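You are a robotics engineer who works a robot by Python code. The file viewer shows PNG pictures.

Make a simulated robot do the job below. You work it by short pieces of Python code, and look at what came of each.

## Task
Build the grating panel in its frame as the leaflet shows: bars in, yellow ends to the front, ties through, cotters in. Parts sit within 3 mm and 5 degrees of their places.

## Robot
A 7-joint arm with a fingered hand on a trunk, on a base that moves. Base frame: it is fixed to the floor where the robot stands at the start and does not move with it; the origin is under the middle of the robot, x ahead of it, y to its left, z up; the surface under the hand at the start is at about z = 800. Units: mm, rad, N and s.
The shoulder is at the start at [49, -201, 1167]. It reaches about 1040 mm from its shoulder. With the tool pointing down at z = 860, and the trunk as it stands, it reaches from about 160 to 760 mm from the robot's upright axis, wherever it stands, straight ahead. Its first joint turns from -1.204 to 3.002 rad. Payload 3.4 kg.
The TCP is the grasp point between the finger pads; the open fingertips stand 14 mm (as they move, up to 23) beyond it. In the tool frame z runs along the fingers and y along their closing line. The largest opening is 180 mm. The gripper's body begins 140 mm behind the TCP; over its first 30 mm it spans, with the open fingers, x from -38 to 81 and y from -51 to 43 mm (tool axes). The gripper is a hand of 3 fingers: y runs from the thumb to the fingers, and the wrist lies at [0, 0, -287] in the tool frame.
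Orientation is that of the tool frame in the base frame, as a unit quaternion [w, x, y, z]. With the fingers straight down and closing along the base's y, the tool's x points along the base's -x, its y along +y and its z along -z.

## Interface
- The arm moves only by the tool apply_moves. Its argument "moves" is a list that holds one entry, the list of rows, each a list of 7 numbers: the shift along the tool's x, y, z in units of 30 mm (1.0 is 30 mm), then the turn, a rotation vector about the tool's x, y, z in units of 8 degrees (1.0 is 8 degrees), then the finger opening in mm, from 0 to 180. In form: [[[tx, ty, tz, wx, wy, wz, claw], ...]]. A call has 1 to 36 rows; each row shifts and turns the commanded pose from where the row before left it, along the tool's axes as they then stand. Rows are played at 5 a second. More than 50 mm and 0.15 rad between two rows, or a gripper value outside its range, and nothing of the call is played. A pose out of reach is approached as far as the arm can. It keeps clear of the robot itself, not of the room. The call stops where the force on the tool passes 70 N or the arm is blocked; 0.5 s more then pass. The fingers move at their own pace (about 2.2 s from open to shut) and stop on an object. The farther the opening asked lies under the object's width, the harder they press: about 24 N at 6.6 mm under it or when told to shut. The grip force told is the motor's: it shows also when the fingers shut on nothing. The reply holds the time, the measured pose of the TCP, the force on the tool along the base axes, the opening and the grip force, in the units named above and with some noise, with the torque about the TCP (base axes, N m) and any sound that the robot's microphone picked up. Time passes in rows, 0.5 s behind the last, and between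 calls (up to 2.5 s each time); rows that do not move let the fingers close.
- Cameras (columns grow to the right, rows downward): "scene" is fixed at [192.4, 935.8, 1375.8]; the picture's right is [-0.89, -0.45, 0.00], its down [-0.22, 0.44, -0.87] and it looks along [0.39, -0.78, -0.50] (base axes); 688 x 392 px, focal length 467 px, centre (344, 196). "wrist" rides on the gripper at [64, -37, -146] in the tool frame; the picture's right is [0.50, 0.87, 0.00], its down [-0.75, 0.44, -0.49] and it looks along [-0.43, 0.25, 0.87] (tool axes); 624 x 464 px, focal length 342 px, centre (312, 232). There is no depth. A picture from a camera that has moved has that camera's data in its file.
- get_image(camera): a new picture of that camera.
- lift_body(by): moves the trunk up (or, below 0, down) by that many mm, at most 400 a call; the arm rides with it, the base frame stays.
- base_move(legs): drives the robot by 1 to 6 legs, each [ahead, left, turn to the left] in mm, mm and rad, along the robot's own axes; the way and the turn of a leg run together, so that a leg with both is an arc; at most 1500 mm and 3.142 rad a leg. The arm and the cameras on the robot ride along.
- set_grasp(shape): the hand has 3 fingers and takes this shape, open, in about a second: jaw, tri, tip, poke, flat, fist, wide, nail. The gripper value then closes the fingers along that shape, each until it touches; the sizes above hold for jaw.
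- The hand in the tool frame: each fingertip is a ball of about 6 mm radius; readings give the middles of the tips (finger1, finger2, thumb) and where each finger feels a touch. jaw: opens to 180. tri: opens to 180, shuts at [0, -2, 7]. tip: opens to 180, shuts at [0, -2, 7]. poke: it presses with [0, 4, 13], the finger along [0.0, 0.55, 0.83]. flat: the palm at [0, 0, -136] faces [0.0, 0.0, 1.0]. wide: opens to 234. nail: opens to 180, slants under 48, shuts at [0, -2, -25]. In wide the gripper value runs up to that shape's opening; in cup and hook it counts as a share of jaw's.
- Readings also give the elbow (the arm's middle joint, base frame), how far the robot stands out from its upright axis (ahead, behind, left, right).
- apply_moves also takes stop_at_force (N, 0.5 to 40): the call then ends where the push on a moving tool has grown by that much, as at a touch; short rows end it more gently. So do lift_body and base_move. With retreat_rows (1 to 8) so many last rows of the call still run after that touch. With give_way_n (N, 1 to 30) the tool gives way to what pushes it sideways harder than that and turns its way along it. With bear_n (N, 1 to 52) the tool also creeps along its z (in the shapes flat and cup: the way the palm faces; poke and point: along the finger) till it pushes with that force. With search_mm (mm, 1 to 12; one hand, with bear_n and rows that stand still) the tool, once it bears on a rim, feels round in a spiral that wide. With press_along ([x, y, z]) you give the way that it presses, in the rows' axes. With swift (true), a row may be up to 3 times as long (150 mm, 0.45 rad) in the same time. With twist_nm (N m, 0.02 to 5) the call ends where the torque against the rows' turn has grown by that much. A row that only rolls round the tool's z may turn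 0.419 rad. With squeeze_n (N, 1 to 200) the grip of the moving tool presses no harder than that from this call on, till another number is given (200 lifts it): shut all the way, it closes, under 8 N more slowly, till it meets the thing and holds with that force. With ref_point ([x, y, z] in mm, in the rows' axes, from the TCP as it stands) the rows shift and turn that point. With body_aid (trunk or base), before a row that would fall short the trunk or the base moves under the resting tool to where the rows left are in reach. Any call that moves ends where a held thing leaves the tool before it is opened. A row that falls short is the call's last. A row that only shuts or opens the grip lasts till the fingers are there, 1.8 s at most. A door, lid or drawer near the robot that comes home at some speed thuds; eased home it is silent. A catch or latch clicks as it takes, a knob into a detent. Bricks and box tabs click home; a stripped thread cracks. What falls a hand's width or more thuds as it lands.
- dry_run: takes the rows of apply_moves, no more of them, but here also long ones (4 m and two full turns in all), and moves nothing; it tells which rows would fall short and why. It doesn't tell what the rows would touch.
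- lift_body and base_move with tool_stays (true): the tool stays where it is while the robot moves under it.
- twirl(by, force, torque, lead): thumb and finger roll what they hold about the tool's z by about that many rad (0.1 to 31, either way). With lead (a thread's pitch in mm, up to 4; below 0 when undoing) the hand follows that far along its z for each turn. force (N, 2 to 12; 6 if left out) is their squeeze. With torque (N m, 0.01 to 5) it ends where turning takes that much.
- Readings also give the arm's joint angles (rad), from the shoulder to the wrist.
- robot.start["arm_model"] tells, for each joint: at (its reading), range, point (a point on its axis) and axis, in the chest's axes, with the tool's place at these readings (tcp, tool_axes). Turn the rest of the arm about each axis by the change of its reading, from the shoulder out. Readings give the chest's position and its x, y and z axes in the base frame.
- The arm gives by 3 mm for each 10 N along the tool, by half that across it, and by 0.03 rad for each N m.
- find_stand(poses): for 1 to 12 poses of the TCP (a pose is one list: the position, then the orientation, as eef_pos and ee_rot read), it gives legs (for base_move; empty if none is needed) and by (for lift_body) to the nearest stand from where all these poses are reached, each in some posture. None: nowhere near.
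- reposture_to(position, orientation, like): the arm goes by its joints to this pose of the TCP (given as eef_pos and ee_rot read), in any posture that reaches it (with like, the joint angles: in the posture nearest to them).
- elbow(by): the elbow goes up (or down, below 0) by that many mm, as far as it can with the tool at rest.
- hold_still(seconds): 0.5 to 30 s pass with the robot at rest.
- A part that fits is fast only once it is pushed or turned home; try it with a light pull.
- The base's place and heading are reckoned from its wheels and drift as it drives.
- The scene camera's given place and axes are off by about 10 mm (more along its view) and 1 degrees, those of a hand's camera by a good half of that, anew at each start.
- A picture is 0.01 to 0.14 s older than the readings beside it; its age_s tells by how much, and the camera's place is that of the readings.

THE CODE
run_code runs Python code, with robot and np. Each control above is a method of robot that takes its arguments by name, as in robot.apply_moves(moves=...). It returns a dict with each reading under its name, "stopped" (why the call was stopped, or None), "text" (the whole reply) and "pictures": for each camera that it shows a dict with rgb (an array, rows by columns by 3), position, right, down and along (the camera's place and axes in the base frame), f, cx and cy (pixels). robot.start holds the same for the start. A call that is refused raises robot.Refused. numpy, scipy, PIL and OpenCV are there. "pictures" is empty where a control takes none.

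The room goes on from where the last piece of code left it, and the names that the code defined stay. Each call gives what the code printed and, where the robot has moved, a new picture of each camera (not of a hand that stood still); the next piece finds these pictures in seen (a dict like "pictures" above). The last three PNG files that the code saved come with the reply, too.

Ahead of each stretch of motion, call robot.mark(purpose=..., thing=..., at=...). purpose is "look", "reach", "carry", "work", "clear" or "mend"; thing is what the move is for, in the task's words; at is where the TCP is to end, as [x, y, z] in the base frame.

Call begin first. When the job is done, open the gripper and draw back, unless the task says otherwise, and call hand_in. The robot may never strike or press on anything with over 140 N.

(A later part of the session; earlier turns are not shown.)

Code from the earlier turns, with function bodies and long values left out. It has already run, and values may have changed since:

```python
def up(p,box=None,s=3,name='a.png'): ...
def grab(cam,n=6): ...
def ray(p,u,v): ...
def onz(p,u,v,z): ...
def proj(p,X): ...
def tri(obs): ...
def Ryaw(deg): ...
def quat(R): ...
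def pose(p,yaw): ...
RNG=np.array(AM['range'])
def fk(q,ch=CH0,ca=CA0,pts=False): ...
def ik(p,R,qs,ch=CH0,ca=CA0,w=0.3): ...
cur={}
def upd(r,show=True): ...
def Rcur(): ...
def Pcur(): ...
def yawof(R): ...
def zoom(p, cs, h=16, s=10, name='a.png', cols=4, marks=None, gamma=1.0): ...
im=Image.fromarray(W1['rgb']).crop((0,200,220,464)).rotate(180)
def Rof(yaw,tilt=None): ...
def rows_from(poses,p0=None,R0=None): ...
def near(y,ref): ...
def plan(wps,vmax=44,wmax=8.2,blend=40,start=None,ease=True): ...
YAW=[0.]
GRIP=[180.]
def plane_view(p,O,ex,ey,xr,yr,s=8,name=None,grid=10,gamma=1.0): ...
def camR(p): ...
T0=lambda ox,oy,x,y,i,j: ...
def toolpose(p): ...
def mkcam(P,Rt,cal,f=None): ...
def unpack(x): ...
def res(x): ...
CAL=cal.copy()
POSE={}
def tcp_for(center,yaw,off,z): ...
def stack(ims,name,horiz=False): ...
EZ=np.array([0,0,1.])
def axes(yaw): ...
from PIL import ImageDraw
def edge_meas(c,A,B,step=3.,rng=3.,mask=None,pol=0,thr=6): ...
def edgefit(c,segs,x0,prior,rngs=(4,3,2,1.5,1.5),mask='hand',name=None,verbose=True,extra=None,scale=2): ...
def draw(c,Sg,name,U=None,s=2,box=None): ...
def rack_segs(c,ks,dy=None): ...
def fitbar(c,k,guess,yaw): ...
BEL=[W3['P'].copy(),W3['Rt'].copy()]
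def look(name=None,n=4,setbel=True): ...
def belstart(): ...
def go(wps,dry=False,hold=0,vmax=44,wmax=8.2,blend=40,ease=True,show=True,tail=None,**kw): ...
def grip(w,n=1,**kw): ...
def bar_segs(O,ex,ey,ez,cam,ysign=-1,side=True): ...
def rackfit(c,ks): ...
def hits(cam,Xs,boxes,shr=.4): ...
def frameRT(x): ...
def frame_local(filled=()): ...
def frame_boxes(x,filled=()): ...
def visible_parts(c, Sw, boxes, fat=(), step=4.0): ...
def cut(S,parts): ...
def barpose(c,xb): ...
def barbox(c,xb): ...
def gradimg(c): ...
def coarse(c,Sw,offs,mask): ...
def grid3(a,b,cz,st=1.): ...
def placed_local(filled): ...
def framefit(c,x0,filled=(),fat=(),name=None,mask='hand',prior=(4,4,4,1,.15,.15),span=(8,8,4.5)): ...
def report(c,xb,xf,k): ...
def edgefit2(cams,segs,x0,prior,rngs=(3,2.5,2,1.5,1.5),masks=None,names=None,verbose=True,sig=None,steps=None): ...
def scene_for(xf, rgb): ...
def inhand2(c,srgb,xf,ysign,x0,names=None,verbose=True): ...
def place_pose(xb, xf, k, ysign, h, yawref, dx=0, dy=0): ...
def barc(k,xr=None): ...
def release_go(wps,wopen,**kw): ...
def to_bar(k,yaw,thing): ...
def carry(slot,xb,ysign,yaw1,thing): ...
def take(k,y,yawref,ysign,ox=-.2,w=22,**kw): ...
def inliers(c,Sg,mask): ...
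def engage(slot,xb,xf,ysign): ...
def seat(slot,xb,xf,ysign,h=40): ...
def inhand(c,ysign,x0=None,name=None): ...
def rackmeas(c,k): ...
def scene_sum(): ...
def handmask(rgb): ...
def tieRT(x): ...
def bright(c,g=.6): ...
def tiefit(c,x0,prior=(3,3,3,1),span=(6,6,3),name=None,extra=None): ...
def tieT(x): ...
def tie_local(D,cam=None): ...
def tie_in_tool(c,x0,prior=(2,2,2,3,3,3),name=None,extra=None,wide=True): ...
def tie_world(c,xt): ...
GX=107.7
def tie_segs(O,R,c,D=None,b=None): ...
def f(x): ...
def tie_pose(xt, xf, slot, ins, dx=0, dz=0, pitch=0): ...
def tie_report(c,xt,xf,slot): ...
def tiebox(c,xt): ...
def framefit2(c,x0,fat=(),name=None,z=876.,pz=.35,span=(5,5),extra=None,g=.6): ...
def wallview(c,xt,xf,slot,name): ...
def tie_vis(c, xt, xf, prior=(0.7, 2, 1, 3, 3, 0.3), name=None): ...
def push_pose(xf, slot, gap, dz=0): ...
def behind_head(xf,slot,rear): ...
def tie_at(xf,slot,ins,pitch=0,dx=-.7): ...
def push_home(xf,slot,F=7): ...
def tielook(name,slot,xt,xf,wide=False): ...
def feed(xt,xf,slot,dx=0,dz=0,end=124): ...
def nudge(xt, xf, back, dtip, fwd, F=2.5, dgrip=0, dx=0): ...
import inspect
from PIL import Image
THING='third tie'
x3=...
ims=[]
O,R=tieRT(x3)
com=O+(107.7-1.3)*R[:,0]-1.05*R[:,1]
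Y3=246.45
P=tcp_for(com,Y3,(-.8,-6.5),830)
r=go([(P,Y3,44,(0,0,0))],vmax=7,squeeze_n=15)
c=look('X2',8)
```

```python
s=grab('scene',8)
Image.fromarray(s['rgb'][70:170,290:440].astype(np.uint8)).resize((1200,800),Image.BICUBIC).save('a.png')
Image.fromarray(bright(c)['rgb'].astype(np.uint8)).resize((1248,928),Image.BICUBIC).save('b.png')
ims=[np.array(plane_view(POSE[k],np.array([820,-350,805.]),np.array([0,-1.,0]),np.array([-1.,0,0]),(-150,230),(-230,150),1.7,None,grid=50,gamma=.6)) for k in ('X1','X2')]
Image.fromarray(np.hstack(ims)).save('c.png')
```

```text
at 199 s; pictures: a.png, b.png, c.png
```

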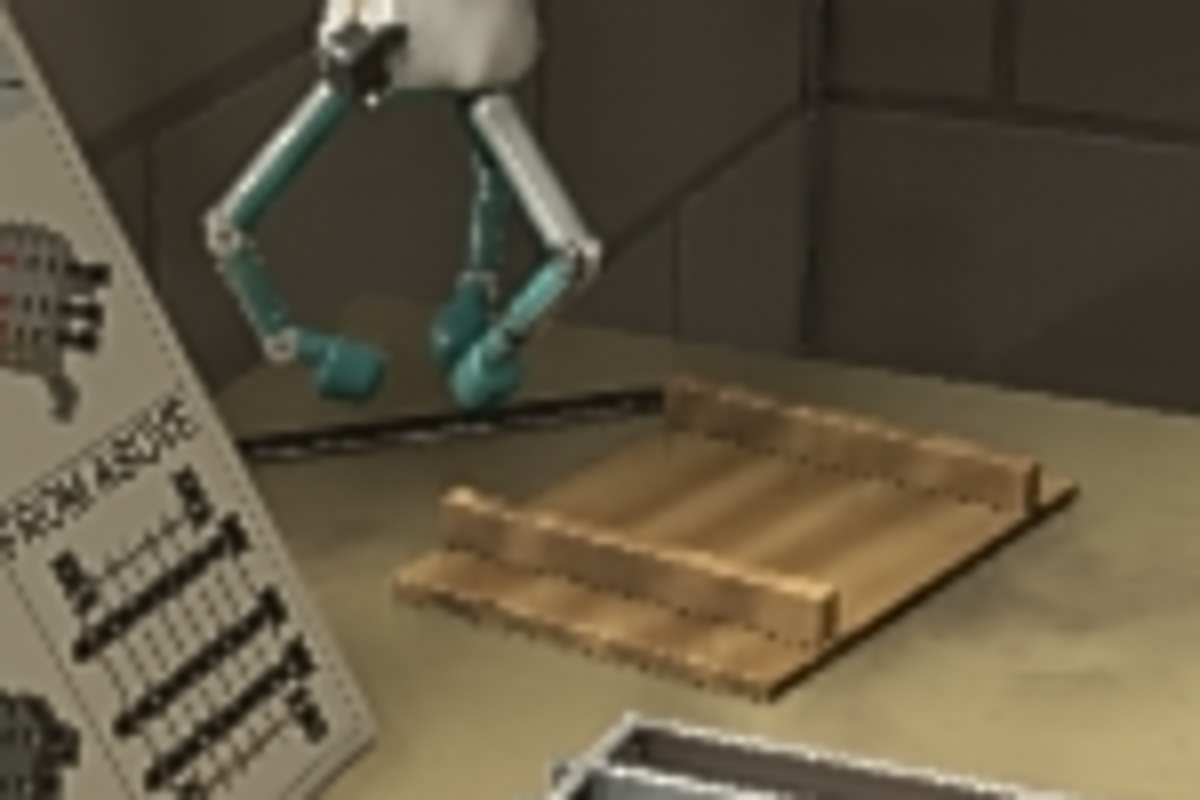

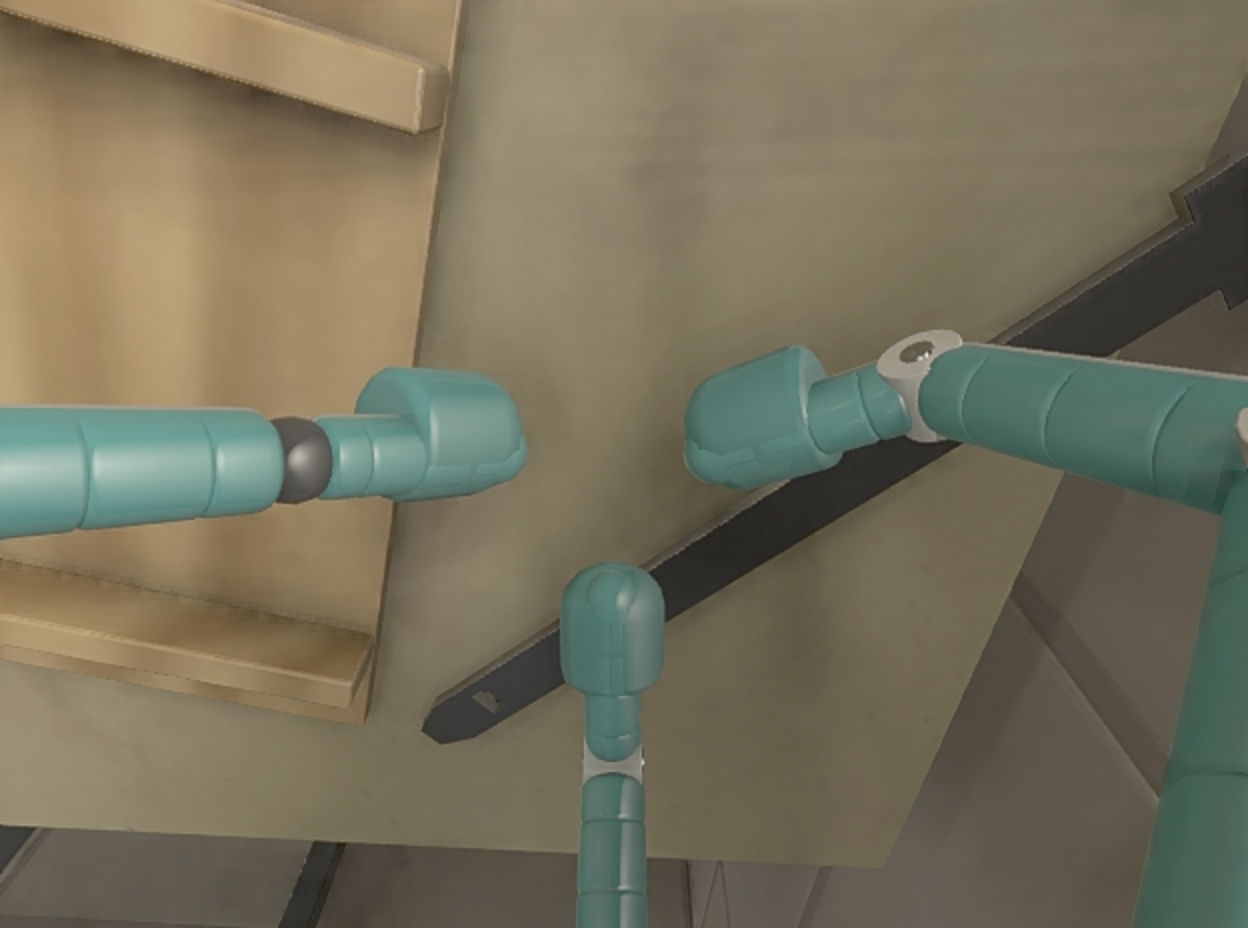

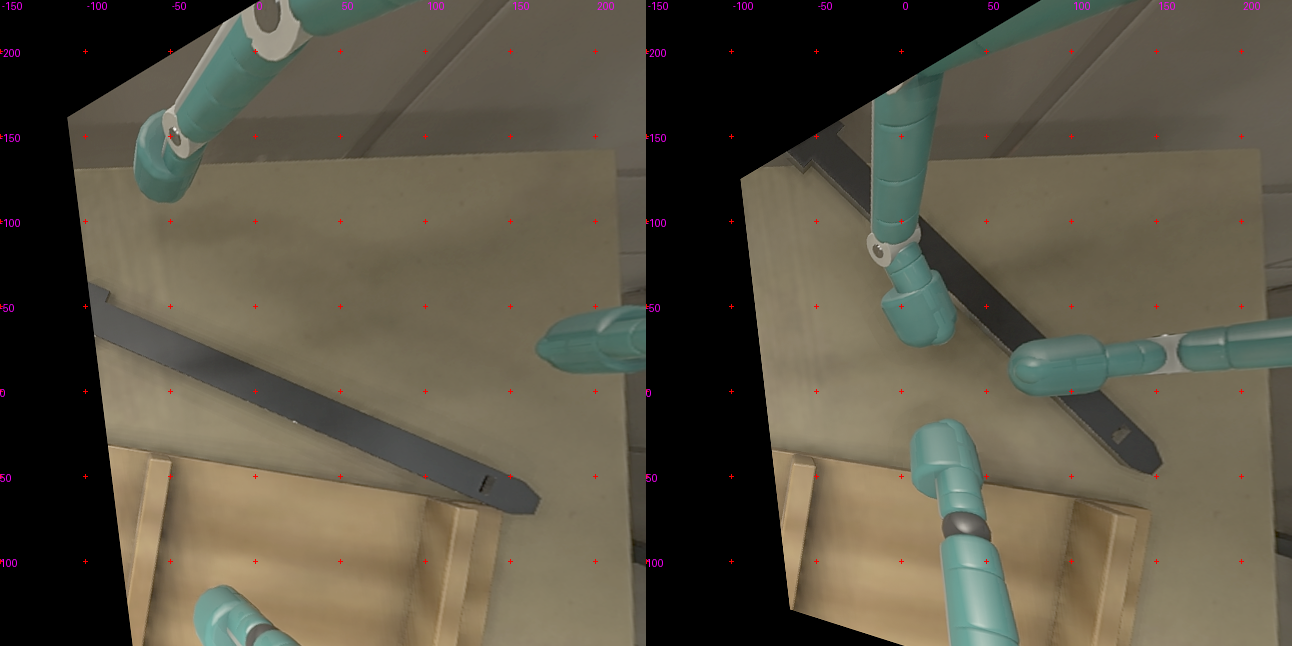

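```python
c=look('X3',8,setbel=False)
sh=np.array([820+143,-350+47,805.]);tp=np.array([820-43,-350-149,805.])
print(np.linalg.norm(tp-sh))
x0=np.r_[sh,np.degrees(np.arctan2(*(tp-sh)[[1,0]]))%360];print(x0)
x3=tiefit(c,x0,prior=(3,3,.02,1),span=(6,6,0),name='a.png')
O,R=tieRT(x3);print(O+GX*R[:,0])
plane_view(c,O,R[:,0],-R[:,1],(-35,285),(-25,25),4.5,'b.png',grid=10,gamma=.6)
```

```text
cam TCP [ 826.1  -358.63  830.48] yaw -113.35 tilt [-0.22 -0.08] minus belief [0. 0. 0.] [0. 0. 0.]
270.20732780589054
[ 963.  -303.   805.   226.5]
coarse [-1. -1.  0.] 0.093 0.088
fit [ 963.46 -305.11  805.01  225.96] sd [0.07 0.07 0.02 0.02] n 195 med|r| 0.25
[ 888.59 -382.53  805.01]
at 199 s; pictures: a.png, b.png
```

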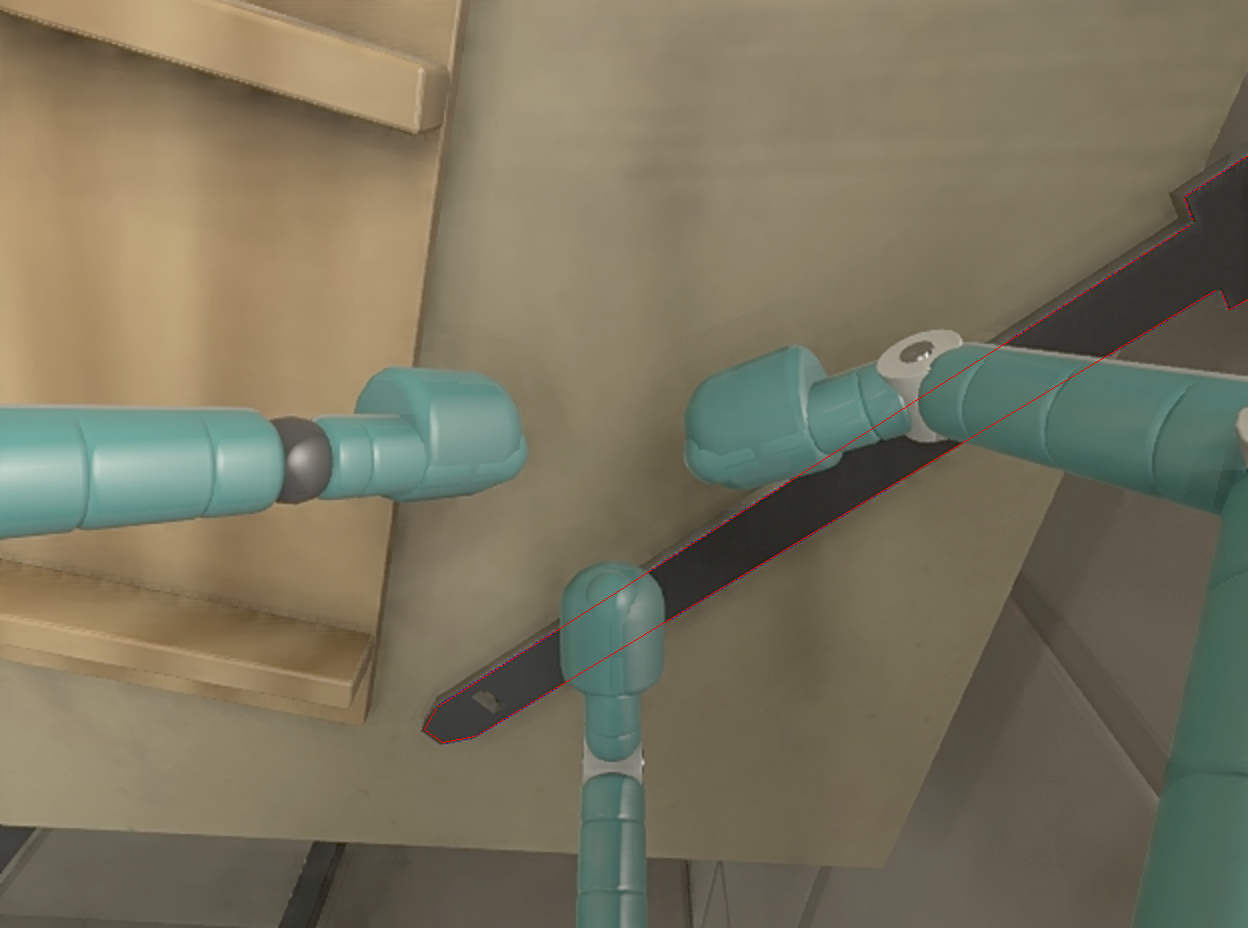

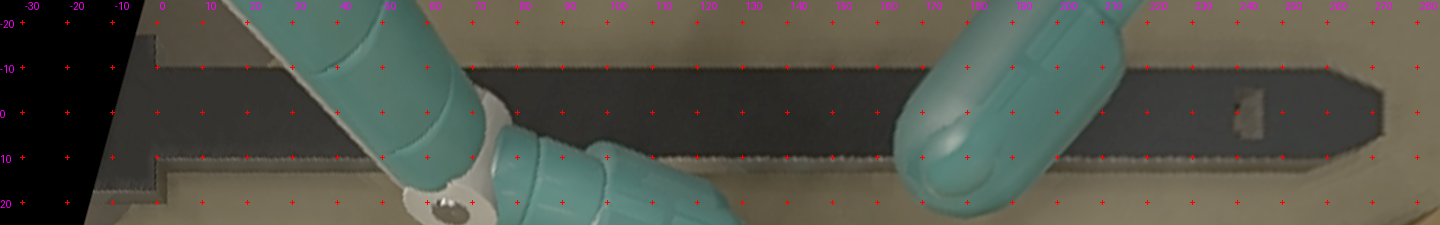

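```python
com=O+GX*R[:,0];Y3=x3[3]
P=tcp_for(com,Y3,(-.8,-6.),778);print(P)
go([(P+[0,0,20],Y3,44,(0,0,0)),(P,Y3,44,(0,0,0))],dry=True,vmax=20)
print(robot.find_stand(poses=[pose(P,Y3)])['text'])
Image.fromarray(np.vstack([np.hstack([bright(POSE['T1'])['rgb'],bright(POSE['U1'])['rgb']]),np.hstack([bright(POSE['X1'])['rgb'],bright(POSE['X3'])['rgb']])]).astype(np.uint8)).save('a.png')
s=grab('scene',8)
Image.fromarray((255*(s['rgb'][0:260,100:520]/255.)**.6).astype(np.uint8)).resize((1260,780),Image.BICUBIC).save('b.png')
```

```text
[ 893.46 -386.13  778.  ]
7 rows
every row is in reach
fingertips at the last pose, as now bent (base frame): [[917.0, -380.0, 804.0], [888.0, -412.0, 803.0], [876.0, -370.0, 803.0]]
legs: [[150.0, 0.0, 0.0]]
by: 0.0
at 199 s; pictures: scene, wrist, a.png, b.png
```

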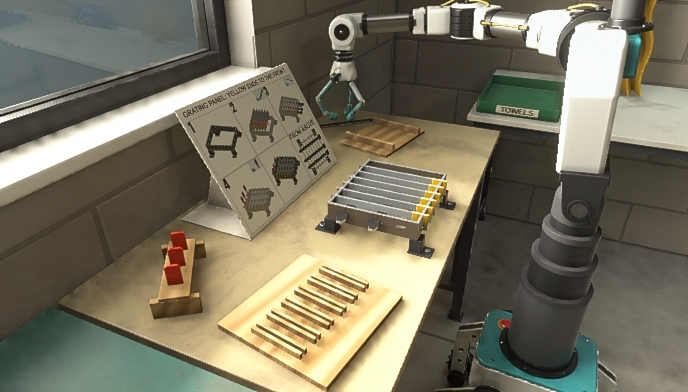

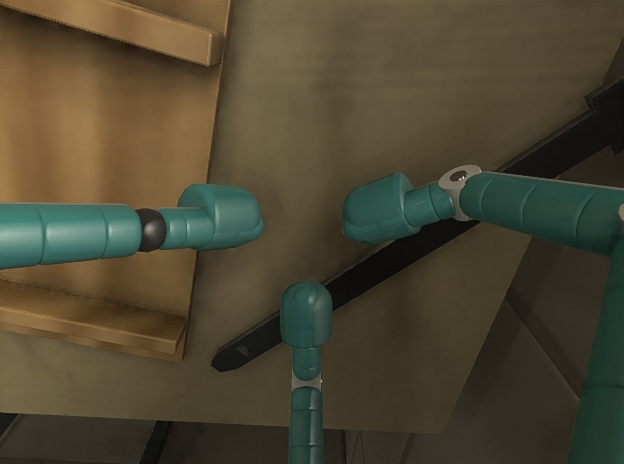

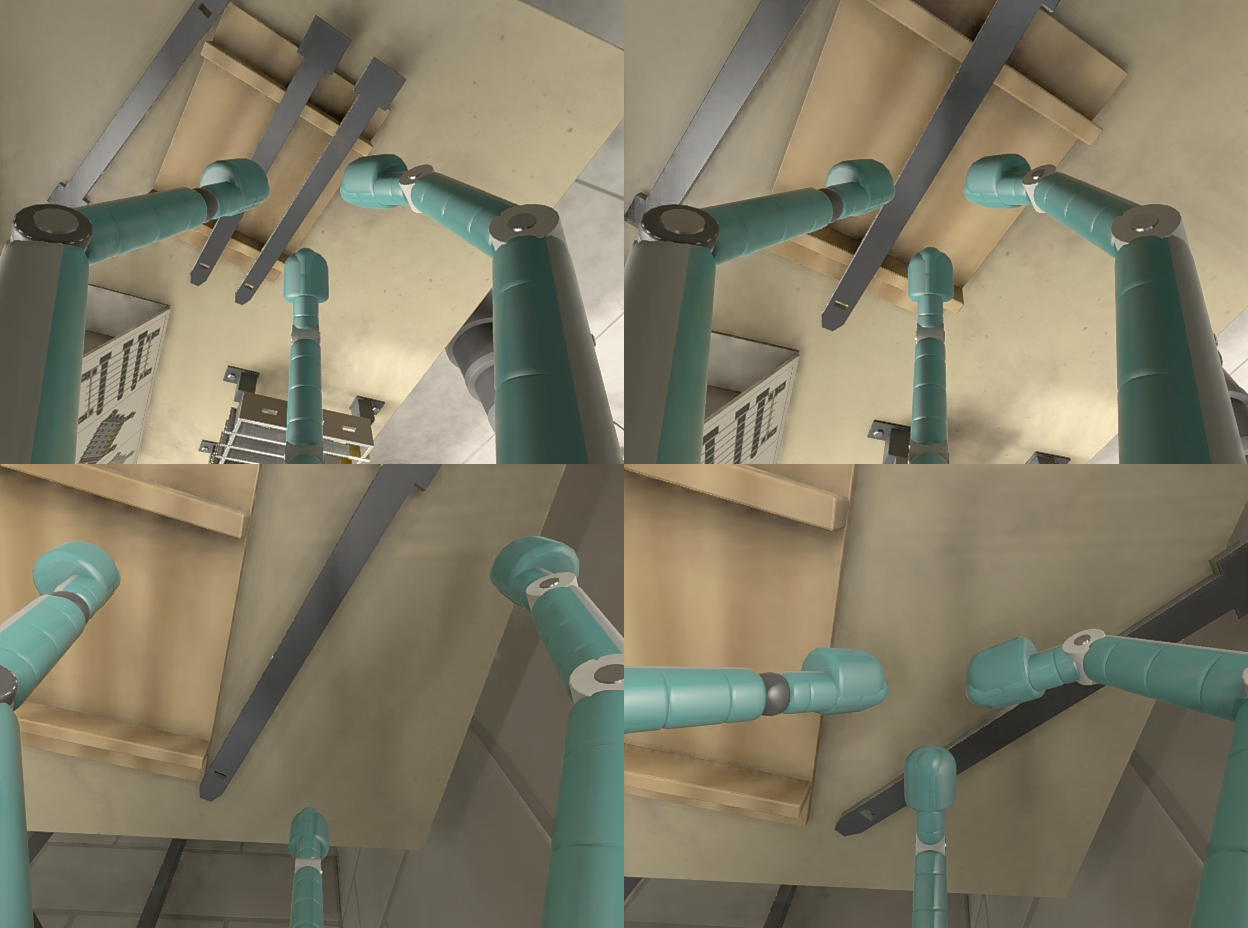

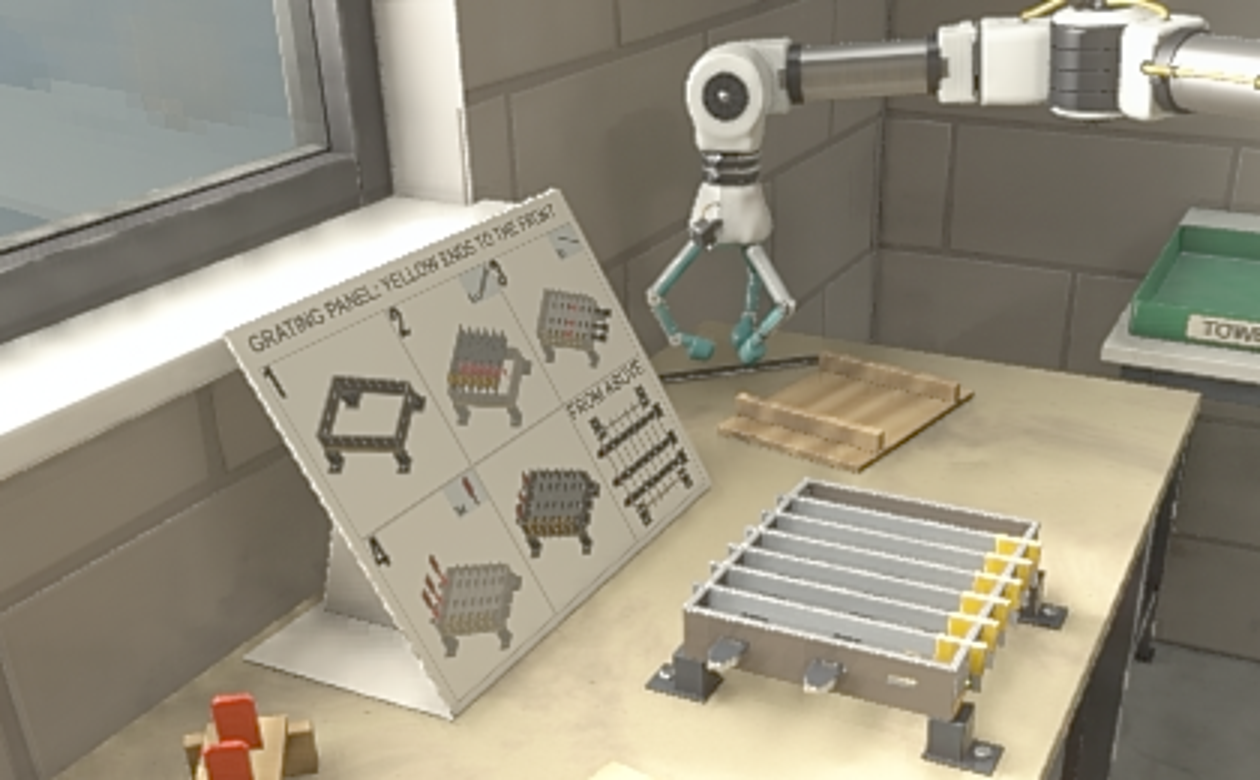

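```python
print(tri([(POSE['X1'],473,255),(POSE['X3'],508,297)]))
sc=scene_for(np.r_[502.7,69,876,2.2],s['rgb'])
# room corner (vertical line): horizontal directions from scene and wrist
d1=ray(sc,100+880/3,200/3);d2=ray(POSE['X1'],338,420)
A=np.c_[d1[:2],-d2[:2]];t=np.linalg.solve(A,POSE['X1']['position'][:2]-sc['position'][:2]);print('corner',sc['position'][:2]+t[0]*d1[:2])
print(onz(sc,100+0/3,640/3,800) if 0 else '')
q=np.array(cur['joint angles']);ch=np.array(cur['chest position']);ca=np.array(cur['chest axes']).T
print(fk(q,ch,ca)[0],Pcur())
for z in (800,778,900): print(ik(np.r_[P[:2],z],Ryaw(Y3),q,ch,ca))
print(RNG)
ct=mkcam(np.zeros(3),np.eye(3),CAL)
im=Image.fromarray(bright(c)['rgb'].astype(np.uint8)).resize((1872,1392),Image.BICUBIC)
from PIL import ImageDraw
d=ImageDraw.Draw(im)
for t in c['tips']:
    u=proj(ct,t)*3;rr=6*ct['f']/((t-ct['position'])@ct['along'])*3;d.ellipse([u[0]-rr,u[1]-rr,u[0]+rr,u[1]+rr],outline=(255,0,0))
im.crop((400,400,1500,1200)).save('a.png')
```

```text
(array([ 945.69, -396.66,  822.52]), [np.float64(1.8), np.float64(2.2)])
corner [ 1046.76 -1388.28]

Traceback (most recent call last):
  File "code87", line 8, in <module>
    print(fk(q,ch,ca)[0],Pcur())
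          ~~^^^^^^^^^
  File "code5", line 12, in fk
    p=ch+ca@(R@TCP0+t);Rt=ca@R@TA.T
                               ^^^^
AttributeError: 'dict' object has no attribute 'T'
at 199 s; pictures: none, as the robot has not moved
```

```python
TA=np.array(robot.start['arm_model']['tool_axes'])
print(fk(q,ch,ca)[0],Pcur(),np.round(fk(q,ch,ca)[1]-Rcur(),2))
for z in (800,778,900): print(ik(np.r_[P[:2],z],Ryaw(Y3),q,ch,ca))
print(RNG)
def isect(c1,u1,c2,u2):
    d1=ray(c1,*u1);d2=ray(c2,*u2);A=np.c_[d1[:2],-d2[:2]];t=np.linalg.solve(A,c2['position'][:2]-c1['position'][:2]);return c1['position']+t[0]*d1,c2['position']+t[1]*d2
for u in ((627,300),(825,310),(513,140),(215,420)):
    print(u,isect(sc,(100+u[0]/3,u[1]/3),POSE['X1'],(520,333)))
# wall plane guesses: where do scene joints fall
for xw in (1000,1020,1040,1060):
    out=[]
    for u in ((215,420),(627,300),(825,310),(880,300)):
        d=ray(sc,100+u[0]/3,u[1]/3);n=np.array([1,.03,0]);t=(xw+.03*-380-n@sc['position'])/(n@d);out.append(np.round(sc['position']+t*d))
    print(xw,out)
ct=mkcam(np.zeros(3),np.eye(3),CAL)
im=Image.fromarray(bright(c)['rgb'].astype(np.uint8)).resize((1872,1392),Image.BICUBIC)
from PIL import ImageDraw
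d=ImageDraw.Draw(im)
for t in c['tips']:
    u=proj(ct,t)*3;rr=6*ct['f']/((t-ct['position'])@ct['along'])*3;d.ellipse([u[0]-rr,u[1]-rr,u[0]+rr,u[1]+rr],outline=(255,0,0))
im.crop((400,400,1500,1200)).save('a.png')
f1=c['Rt']@np.array([.866,.5,0])
plane_view(sc,c['P'],f1,-EZ,(-20,130),(-160,30),5,'b.png',grid=10,gamma=.6)
```

```text
[ 823.08 -356.22  832.82] [ 826.6 -358.7  829.5] [[-0.  0.  0.]
 [ 0.  0. -0.]
 [-0.  0. -0.]]
(array([ 1.58,  0.34, -1.63,  0.27, -1.51,  1.46, -2.45]), np.float64(0.0019368895267384634))
(array([ 1.54,  0.32, -1.63,  0.22, -1.5 ,  1.43, -2.48]), np.float64(0.0026167064259730428))
(array([ 1.72,  0.37, -1.64,  0.33, -1.51,  1.59, -2.42]), np.float64(0.001458192962765991))
[[-1.15  2.97]
 [-0.4   2.57]
 [-2.57  2.57]
 [ 0.03  2.51]
 [-2.86  2.86]
 [-2.01  2.01]
 [-3.    3.  ]]
(627, 300) (array([1035.18, -487.1 ,  840.23]), array([1035.18, -487.1 ,  798.06]))
(825, 310) (array([ 608.62,  -80.45, 1012.33]), array([ 608.62,  -80.45, 1238.34]))
(513, 140) (array([1480.75, -911.86,  907.56]), array([1480.75, -911.86,  338.16]))
(215, 420) (array([-13115.78,  13003.07,   8413.75]), array([-13115.78,  13003.07,  15404.16]))
1000 [array([982., 226., 961.]), array([1002., -430.,  862.]), array([ 1021., -1090.,   650.]), array([ 1030., -1370.,   584.])]
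1020 [array([1002.,  208.,  950.]), array([1023., -466.,  848.]), array([ 1043., -1143.,   631.]), array([ 1052., -1430.,   564.])]
1040 [array([1023.,  189.,  939.]), array([1044., -501.,  835.]), array([ 1064., -1196.,   612.]), array([ 1073., -1490.,   543.])]
1060 [array([1043.,  171.,  929.]), array([1065., -537.,  821.]), array([ 1086., -1249.,   593.]), array([ 1095., -1550.,   522.])]
at 199 s; pictures: a.png, b.png
```

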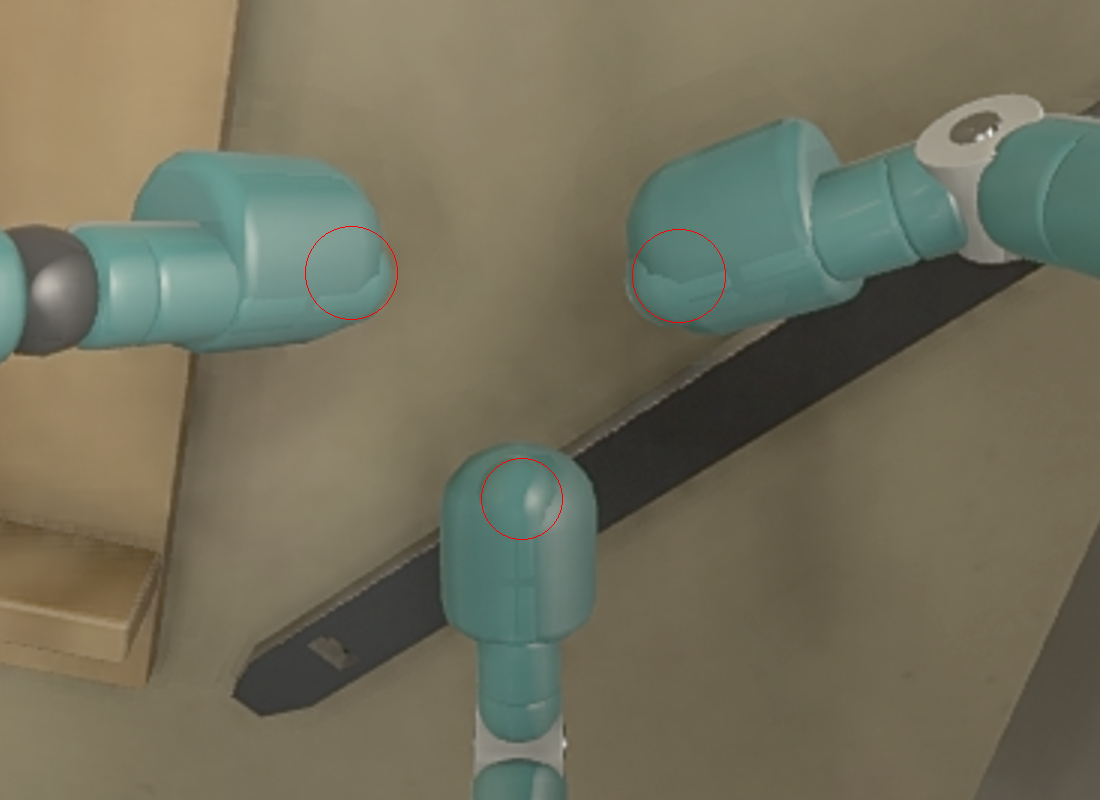

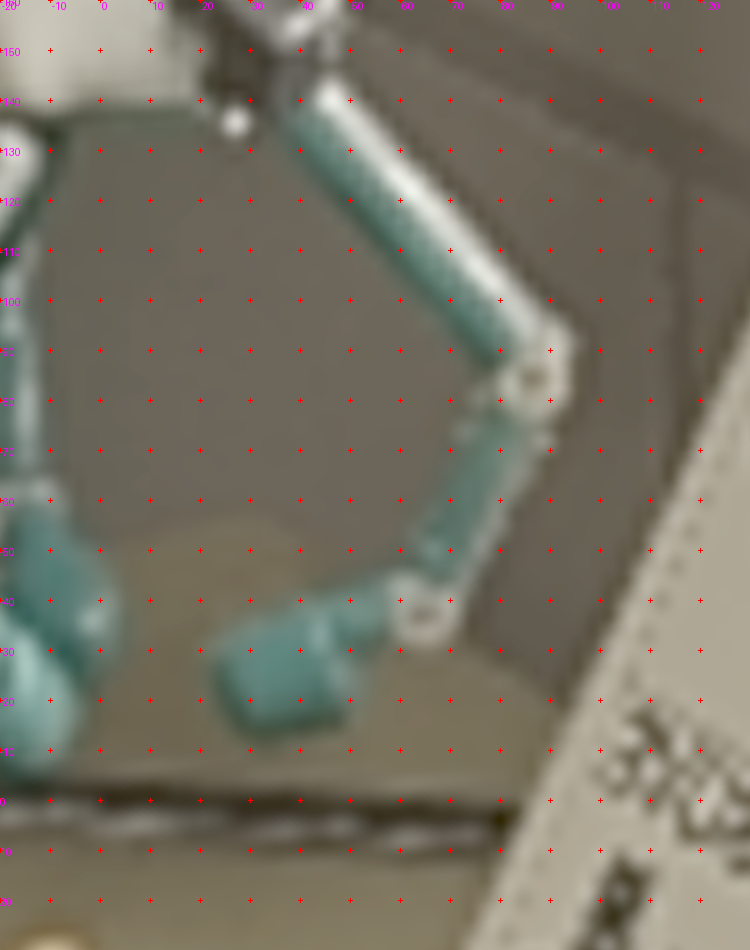

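```python
P=tcp_for(com,Y3,(-.8,-6.),796)
robot.mark(purpose='mend',thing=THING,at=[float(P[0]),float(P[1]),780.])
r=go([(P+[0,0,16],Y3,44,(0,0,0)),(P,Y3,44,(0,0,0))],vmax=16,blend=14)
c=look('X4',8)
x3=tiefit(c,x3,prior=(3,3,.02,1),span=(4,4,0),name='a.png')
O,R=tieRT(x3);com=O+GX*R[:,0];print('com in tool',c['Rt'].T@(com-c['P']),x3[3]-360-yawof(c['Rt']))
plane_view(c,O,R[:,0],-R[:,1],(-35,285),(-25,25),4.5,'b.png',grid=10,gamma=.6)
```

```text
t 202.3 pos [892.8, -387.8, 796.2] yaw -133.95 tilt [ 0.04 -0.11] F [0.3, -0.6, -0.4] T [0.0, 0.01, -0.01] w 44.0 gf 0.0 stop None
    fingertips: [[25.2, 13.5, -25.3], [-24.5, 14.7, -25.7], [0.4, -27.8, -24.5]] | joint angles: [1.58, 0.382, -1.632, 0.36, -1.517, 1.45, -2.402] | joints allow a turn about the tool's z of: [5.411, -0.524]
cam TCP [ 893.09 -388.19  796.56] yaw -134.00 tilt [-0.08 -0.11] minus belief [-0.37 -2.07  0.56] [-0.11  0.08  0.04]
coarse [-4. -3.  0.] 0.104 0.097
fit [ 959.57 -308.17  805.02  225.98] sd [0.18 0.18 0.02 0.01] n 335 med|r| 0.46
com in tool [-3.97 -7.8  -8.45] -0.02177981576025445
at 202 s; pictures: scene, wrist, a.png, b.png
```

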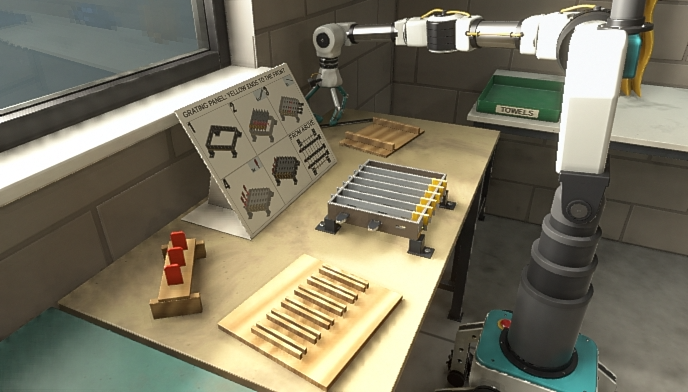

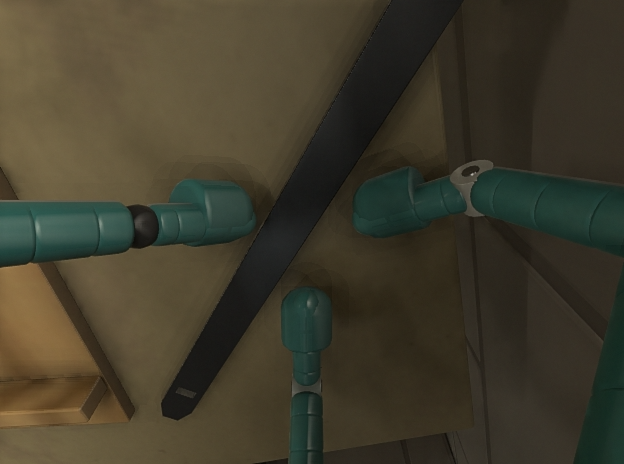

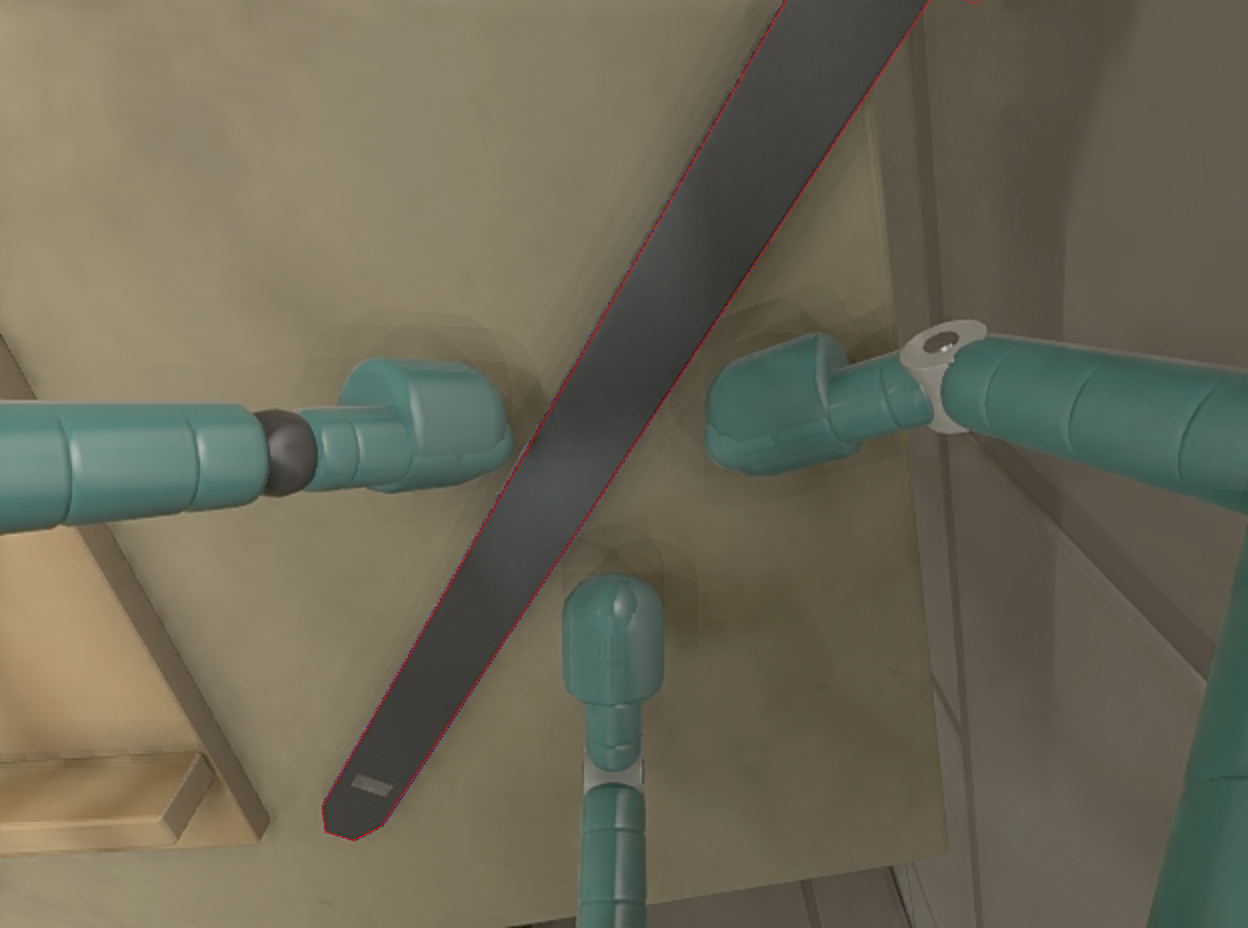

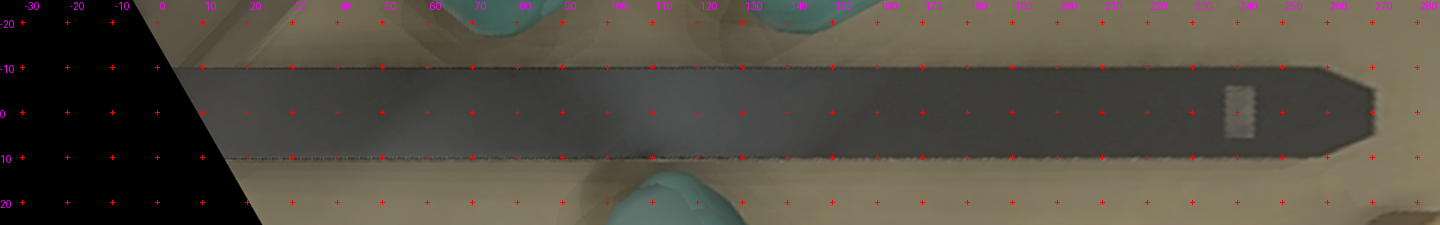

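```python
P=BEL[0]+BEL[1]@[.3,-.7,0];P[2]=776
robot.mark(purpose='reach',thing=THING,at=[float(v) for v in P])
r=go([(P,Y3,44,(0,0,0))],vmax=2.6,ease=False,stop_at_force=2.5)
print(r['text'])
```

```text
t 204.3 pos [892.4, -386.5, 782.0] yaw -133.95 tilt [0. 0.] F [0.9, 0.1, 1.5] T [0.04, 0.03, -0.01] w 44.0 gf 0.0 stop stopped in row 8: the force on the tool changed by as much as was asked; the commanded pose now lies on the row's line, as far along as the tool got
    fingertips: [[25.2, 13.5, -25.3], [-24.5, 14.7, -25.7], [0.4, -27.8, -24.5]] | touch: [-, -, [0.1, -28.7, -17.4]] | joint angles: [1.559, 0.367, -1.628, 0.33, -1.515, 1.435, -2.414] | joints allow a turn about the tool's z of: [5.411, -0.524] | stopped in row 8: the force on the tool changed by as much as was asked; the commanded pose now lies on the row's line, as far along as the tool got
clock: 204.3
eef_pos: [892.4, -386.5, 782.0]
ee_rot: [0.0, 0.92, 0.391, 0.0]
force: [0.9, 0.1, 1.5]
torque: [0.04, 0.03, -0.01]
gripper_width: 44.0
grip_force: 0.0
shape: nail
fingertips: [[25.2, 13.5, -25.3], [-24.5, 14.7, -25.7], [0.4, -27.8, -24.5]]
touch: [-, -, [0.1, -28.7, -17.4]]
joint angles: [1.559, 0.367, -1.628, 0.33, -1.515, 1.435, -2.414]
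elbow: [533.3, -403.4, 1119.5]
joints allow a turn about the tool's z of: [5.411, -0.524]
trunk travel left (down, up): [-271.0, 272.0]
robot x, y, heading: [117.5, -95.3, -0.009]
stands out: [870.0, 268.0, 258.0, 405.0]
chest position: [153.8, -96.6, 1164.2]
chest axes: [[0.9945, -0.0042, -0.1047], [0.0046, 1.0, 0.0038], [0.1047, -0.0042, 0.9945]]
stopped in row 8: the force on the tool changed by as much as was asked; the commanded pose now lies on the row's line, as far along as the tool got
at 204 s; pictures: scene, wrist
```

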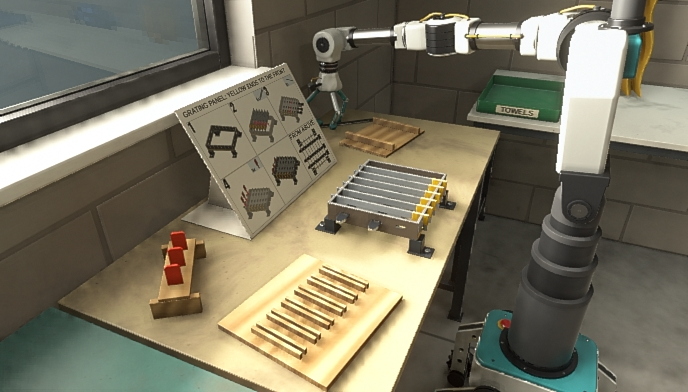

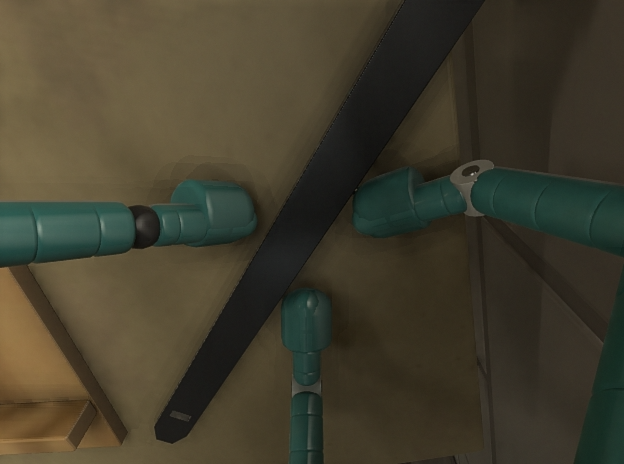

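```python
r=grip(0,6,squeeze_n=5,bear_n=3)
BEL[0]=Pcur();BEL[1]=Rcur()
print(r['text'])
c=look('X5',8)
```

```text
t 206.7 pos [892.5, -387.9, 781.3] yaw -133.95 tilt [0. 0.] F [-0.3, 0.3, 2.8] T [0.02, 0.04, 0.03] w 21.1 gf 5.6 stop None
    mean force: [1.08, -0.48, 2.71] | fingertips: [[4.4, 6.6, -25.0], [-7.8, 6.0, -26.3], [-0.4, -22.9, -26.4]] | touch: [[3.8, 0.8, -20.3], [-6.1, -0.4, -21.5], [-0.7, -20.3, -22.9]] | joint angles: [1.557, 0.36, -1.628, 0.314, -1.513, 1.435, -2.426] | joints allow a turn about the tool's z of: [5.411, -0.524]
clock: 206.7
eef_pos: [892.5, -387.9, 781.3]
ee_rot: [0.0, 0.92, 0.391, 0.0]
force: [-0.3, 0.3, 2.8]
mean force: [1.08, -0.48, 2.71]
torque: [0.02, 0.04, 0.03]
gripper_width: 21.1
grip_force: 5.6
shape: nail
fingertips: [[4.4, 6.6, -25.0], [-7.8, 6.0, -26.3], [-0.4, -22.9, -26.4]]
touch: [[3.8, 0.8, -20.3], [-6.1, -0.4, -21.5], [-0.7, -20.3, -22.9]]
joint angles: [1.557, 0.36, -1.628, 0.314, -1.513, 1.435, -2.426]
elbow: [535.2, -399.8, 1118.8]
joints allow a turn about the tool's z of: [5.411, -0.524]
trunk travel left (down, up): [-271.0, 272.0]
robot x, y, heading: [117.6, -95.3, -0.009]
stands out: [859.0, 268.0, 258.0, 404.0]
chest position: [153.8, -96.7, 1164.2]
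chest axes: [[0.9945, -0.0042, -0.1046], [0.0046, 1.0, 0.0039], [0.1046, -0.0043, 0.9945]]
cam TCP [ 894.28 -386.4   782.91] yaw -133.95 tilt [0.09 0.05] minus belief [1.78 1.5  1.61] [ 0.05 -0.09  0.  ]
at 207 s; pictures: scene, wrist
```

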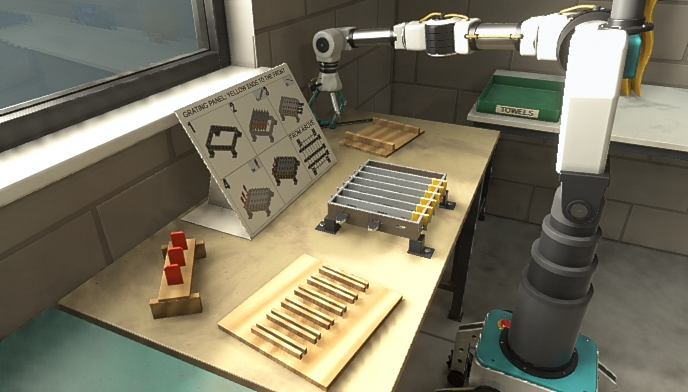

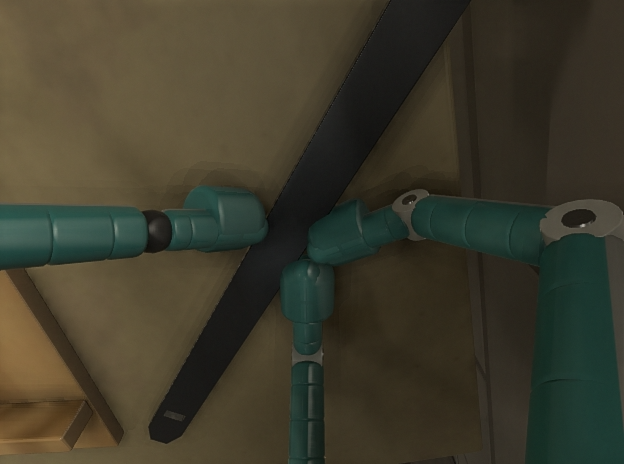

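```python
BEL[0]=(c['P']+Pcur())/2
P=BEL[0]+[0,0,20]
robot.mark(purpose='carry',thing=THING,at=[float(v) for v in P])
r=go([(P,Y3,0,(0,0,0))],vmax=5,hold=2)
print(r['text'])
c=look('X6',8)
s=grab('scene',8)
Image.fromarray((255*(s['rgb'][70:170,290:440]/255.)**.6).astype(np.uint8)).resize((1200,800),Image.BICUBIC).save('b.png')
xt=tie_in_tool(c,np.array([0,-9.8,-23.7,0,0,0]),name='a.png');print(xt)
```

```text
t 208.0 pos [893.5, -387.3, 789.9] yaw -133.95 tilt [ 0.04 -0.11] F [0.3, -0.6, 0.1] T [0.03, 0.0, 0.01] w 11.5 gf 4.7 stop stopped in row 5: the held thing left the tool; the commanded pose is now the measured one
    fingertips: [[2.1, -1.1, -26.2], [-6.8, 2.3, -26.6], [-0.4, -16.6, -27.3]] | joint angles: [1.571, 0.375, -1.628, 0.346, -1.517, 1.445, -2.407] | joints allow a turn about the tool's z of: [5.411, -0.524] | stopped in row 5: the held thing left the tool; the commanded pose is now the measured one
clock: 208.0
eef_pos: [893.5, -387.3, 789.9]
ee_rot: [0.001, 0.92, 0.391, 0.0]
force: [0.3, -0.6, 0.1]
torque: [0.03, 0.0, 0.01]
gripper_width: 11.5
grip_force: 4.7
shape: nail
fingertips: [[2.1, -1.1, -26.2], [-6.8, 2.3, -26.6], [-0.4, -16.6, -27.3]]
joint angles: [1.571, 0.375, -1.628, 0.346, -1.517, 1.445, -2.407]
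elbow: [533.8, -405.9, 1123.5]
joints allow a turn about the tool's z of: [5.411, -0.524]
trunk travel left (down, up): [-271.0, 272.0]
robot x, y, heading: [117.6, -95.3, -0.009]
stands out: [855.0, 268.0, 258.0, 408.0]
chest position: [154.4, -96.9, 1164.2]
chest axes: [[0.9944, -0.0042, -0.1052], [0.0046, 1.0, 0.0041], [0.1052, -0.0045, 0.9944]]
stopped in row 5: the held thing left the tool; the commanded pose is now the measured one
cam TCP [ 892.29 -388.01  790.39] yaw -134.16 tilt [ 0.13 -0.01] minus belief [-1.21 -0.71  0.49] [ 0.09 -0.08 -0.21]
fit [  1.43 -11.57 -17.35   0.59   0.08  -0.35] sd [1.02 0.08 0.48 0.03 0.13 1.11] n 298 med|r| 0.08
[321, 316, 316, 316, 316, 316, 316, 316]
[  1.43 -11.57 -17.35   0.59   0.08  -0.35]
at 208 s; pictures: scene, wrist, b.png, a.png
```

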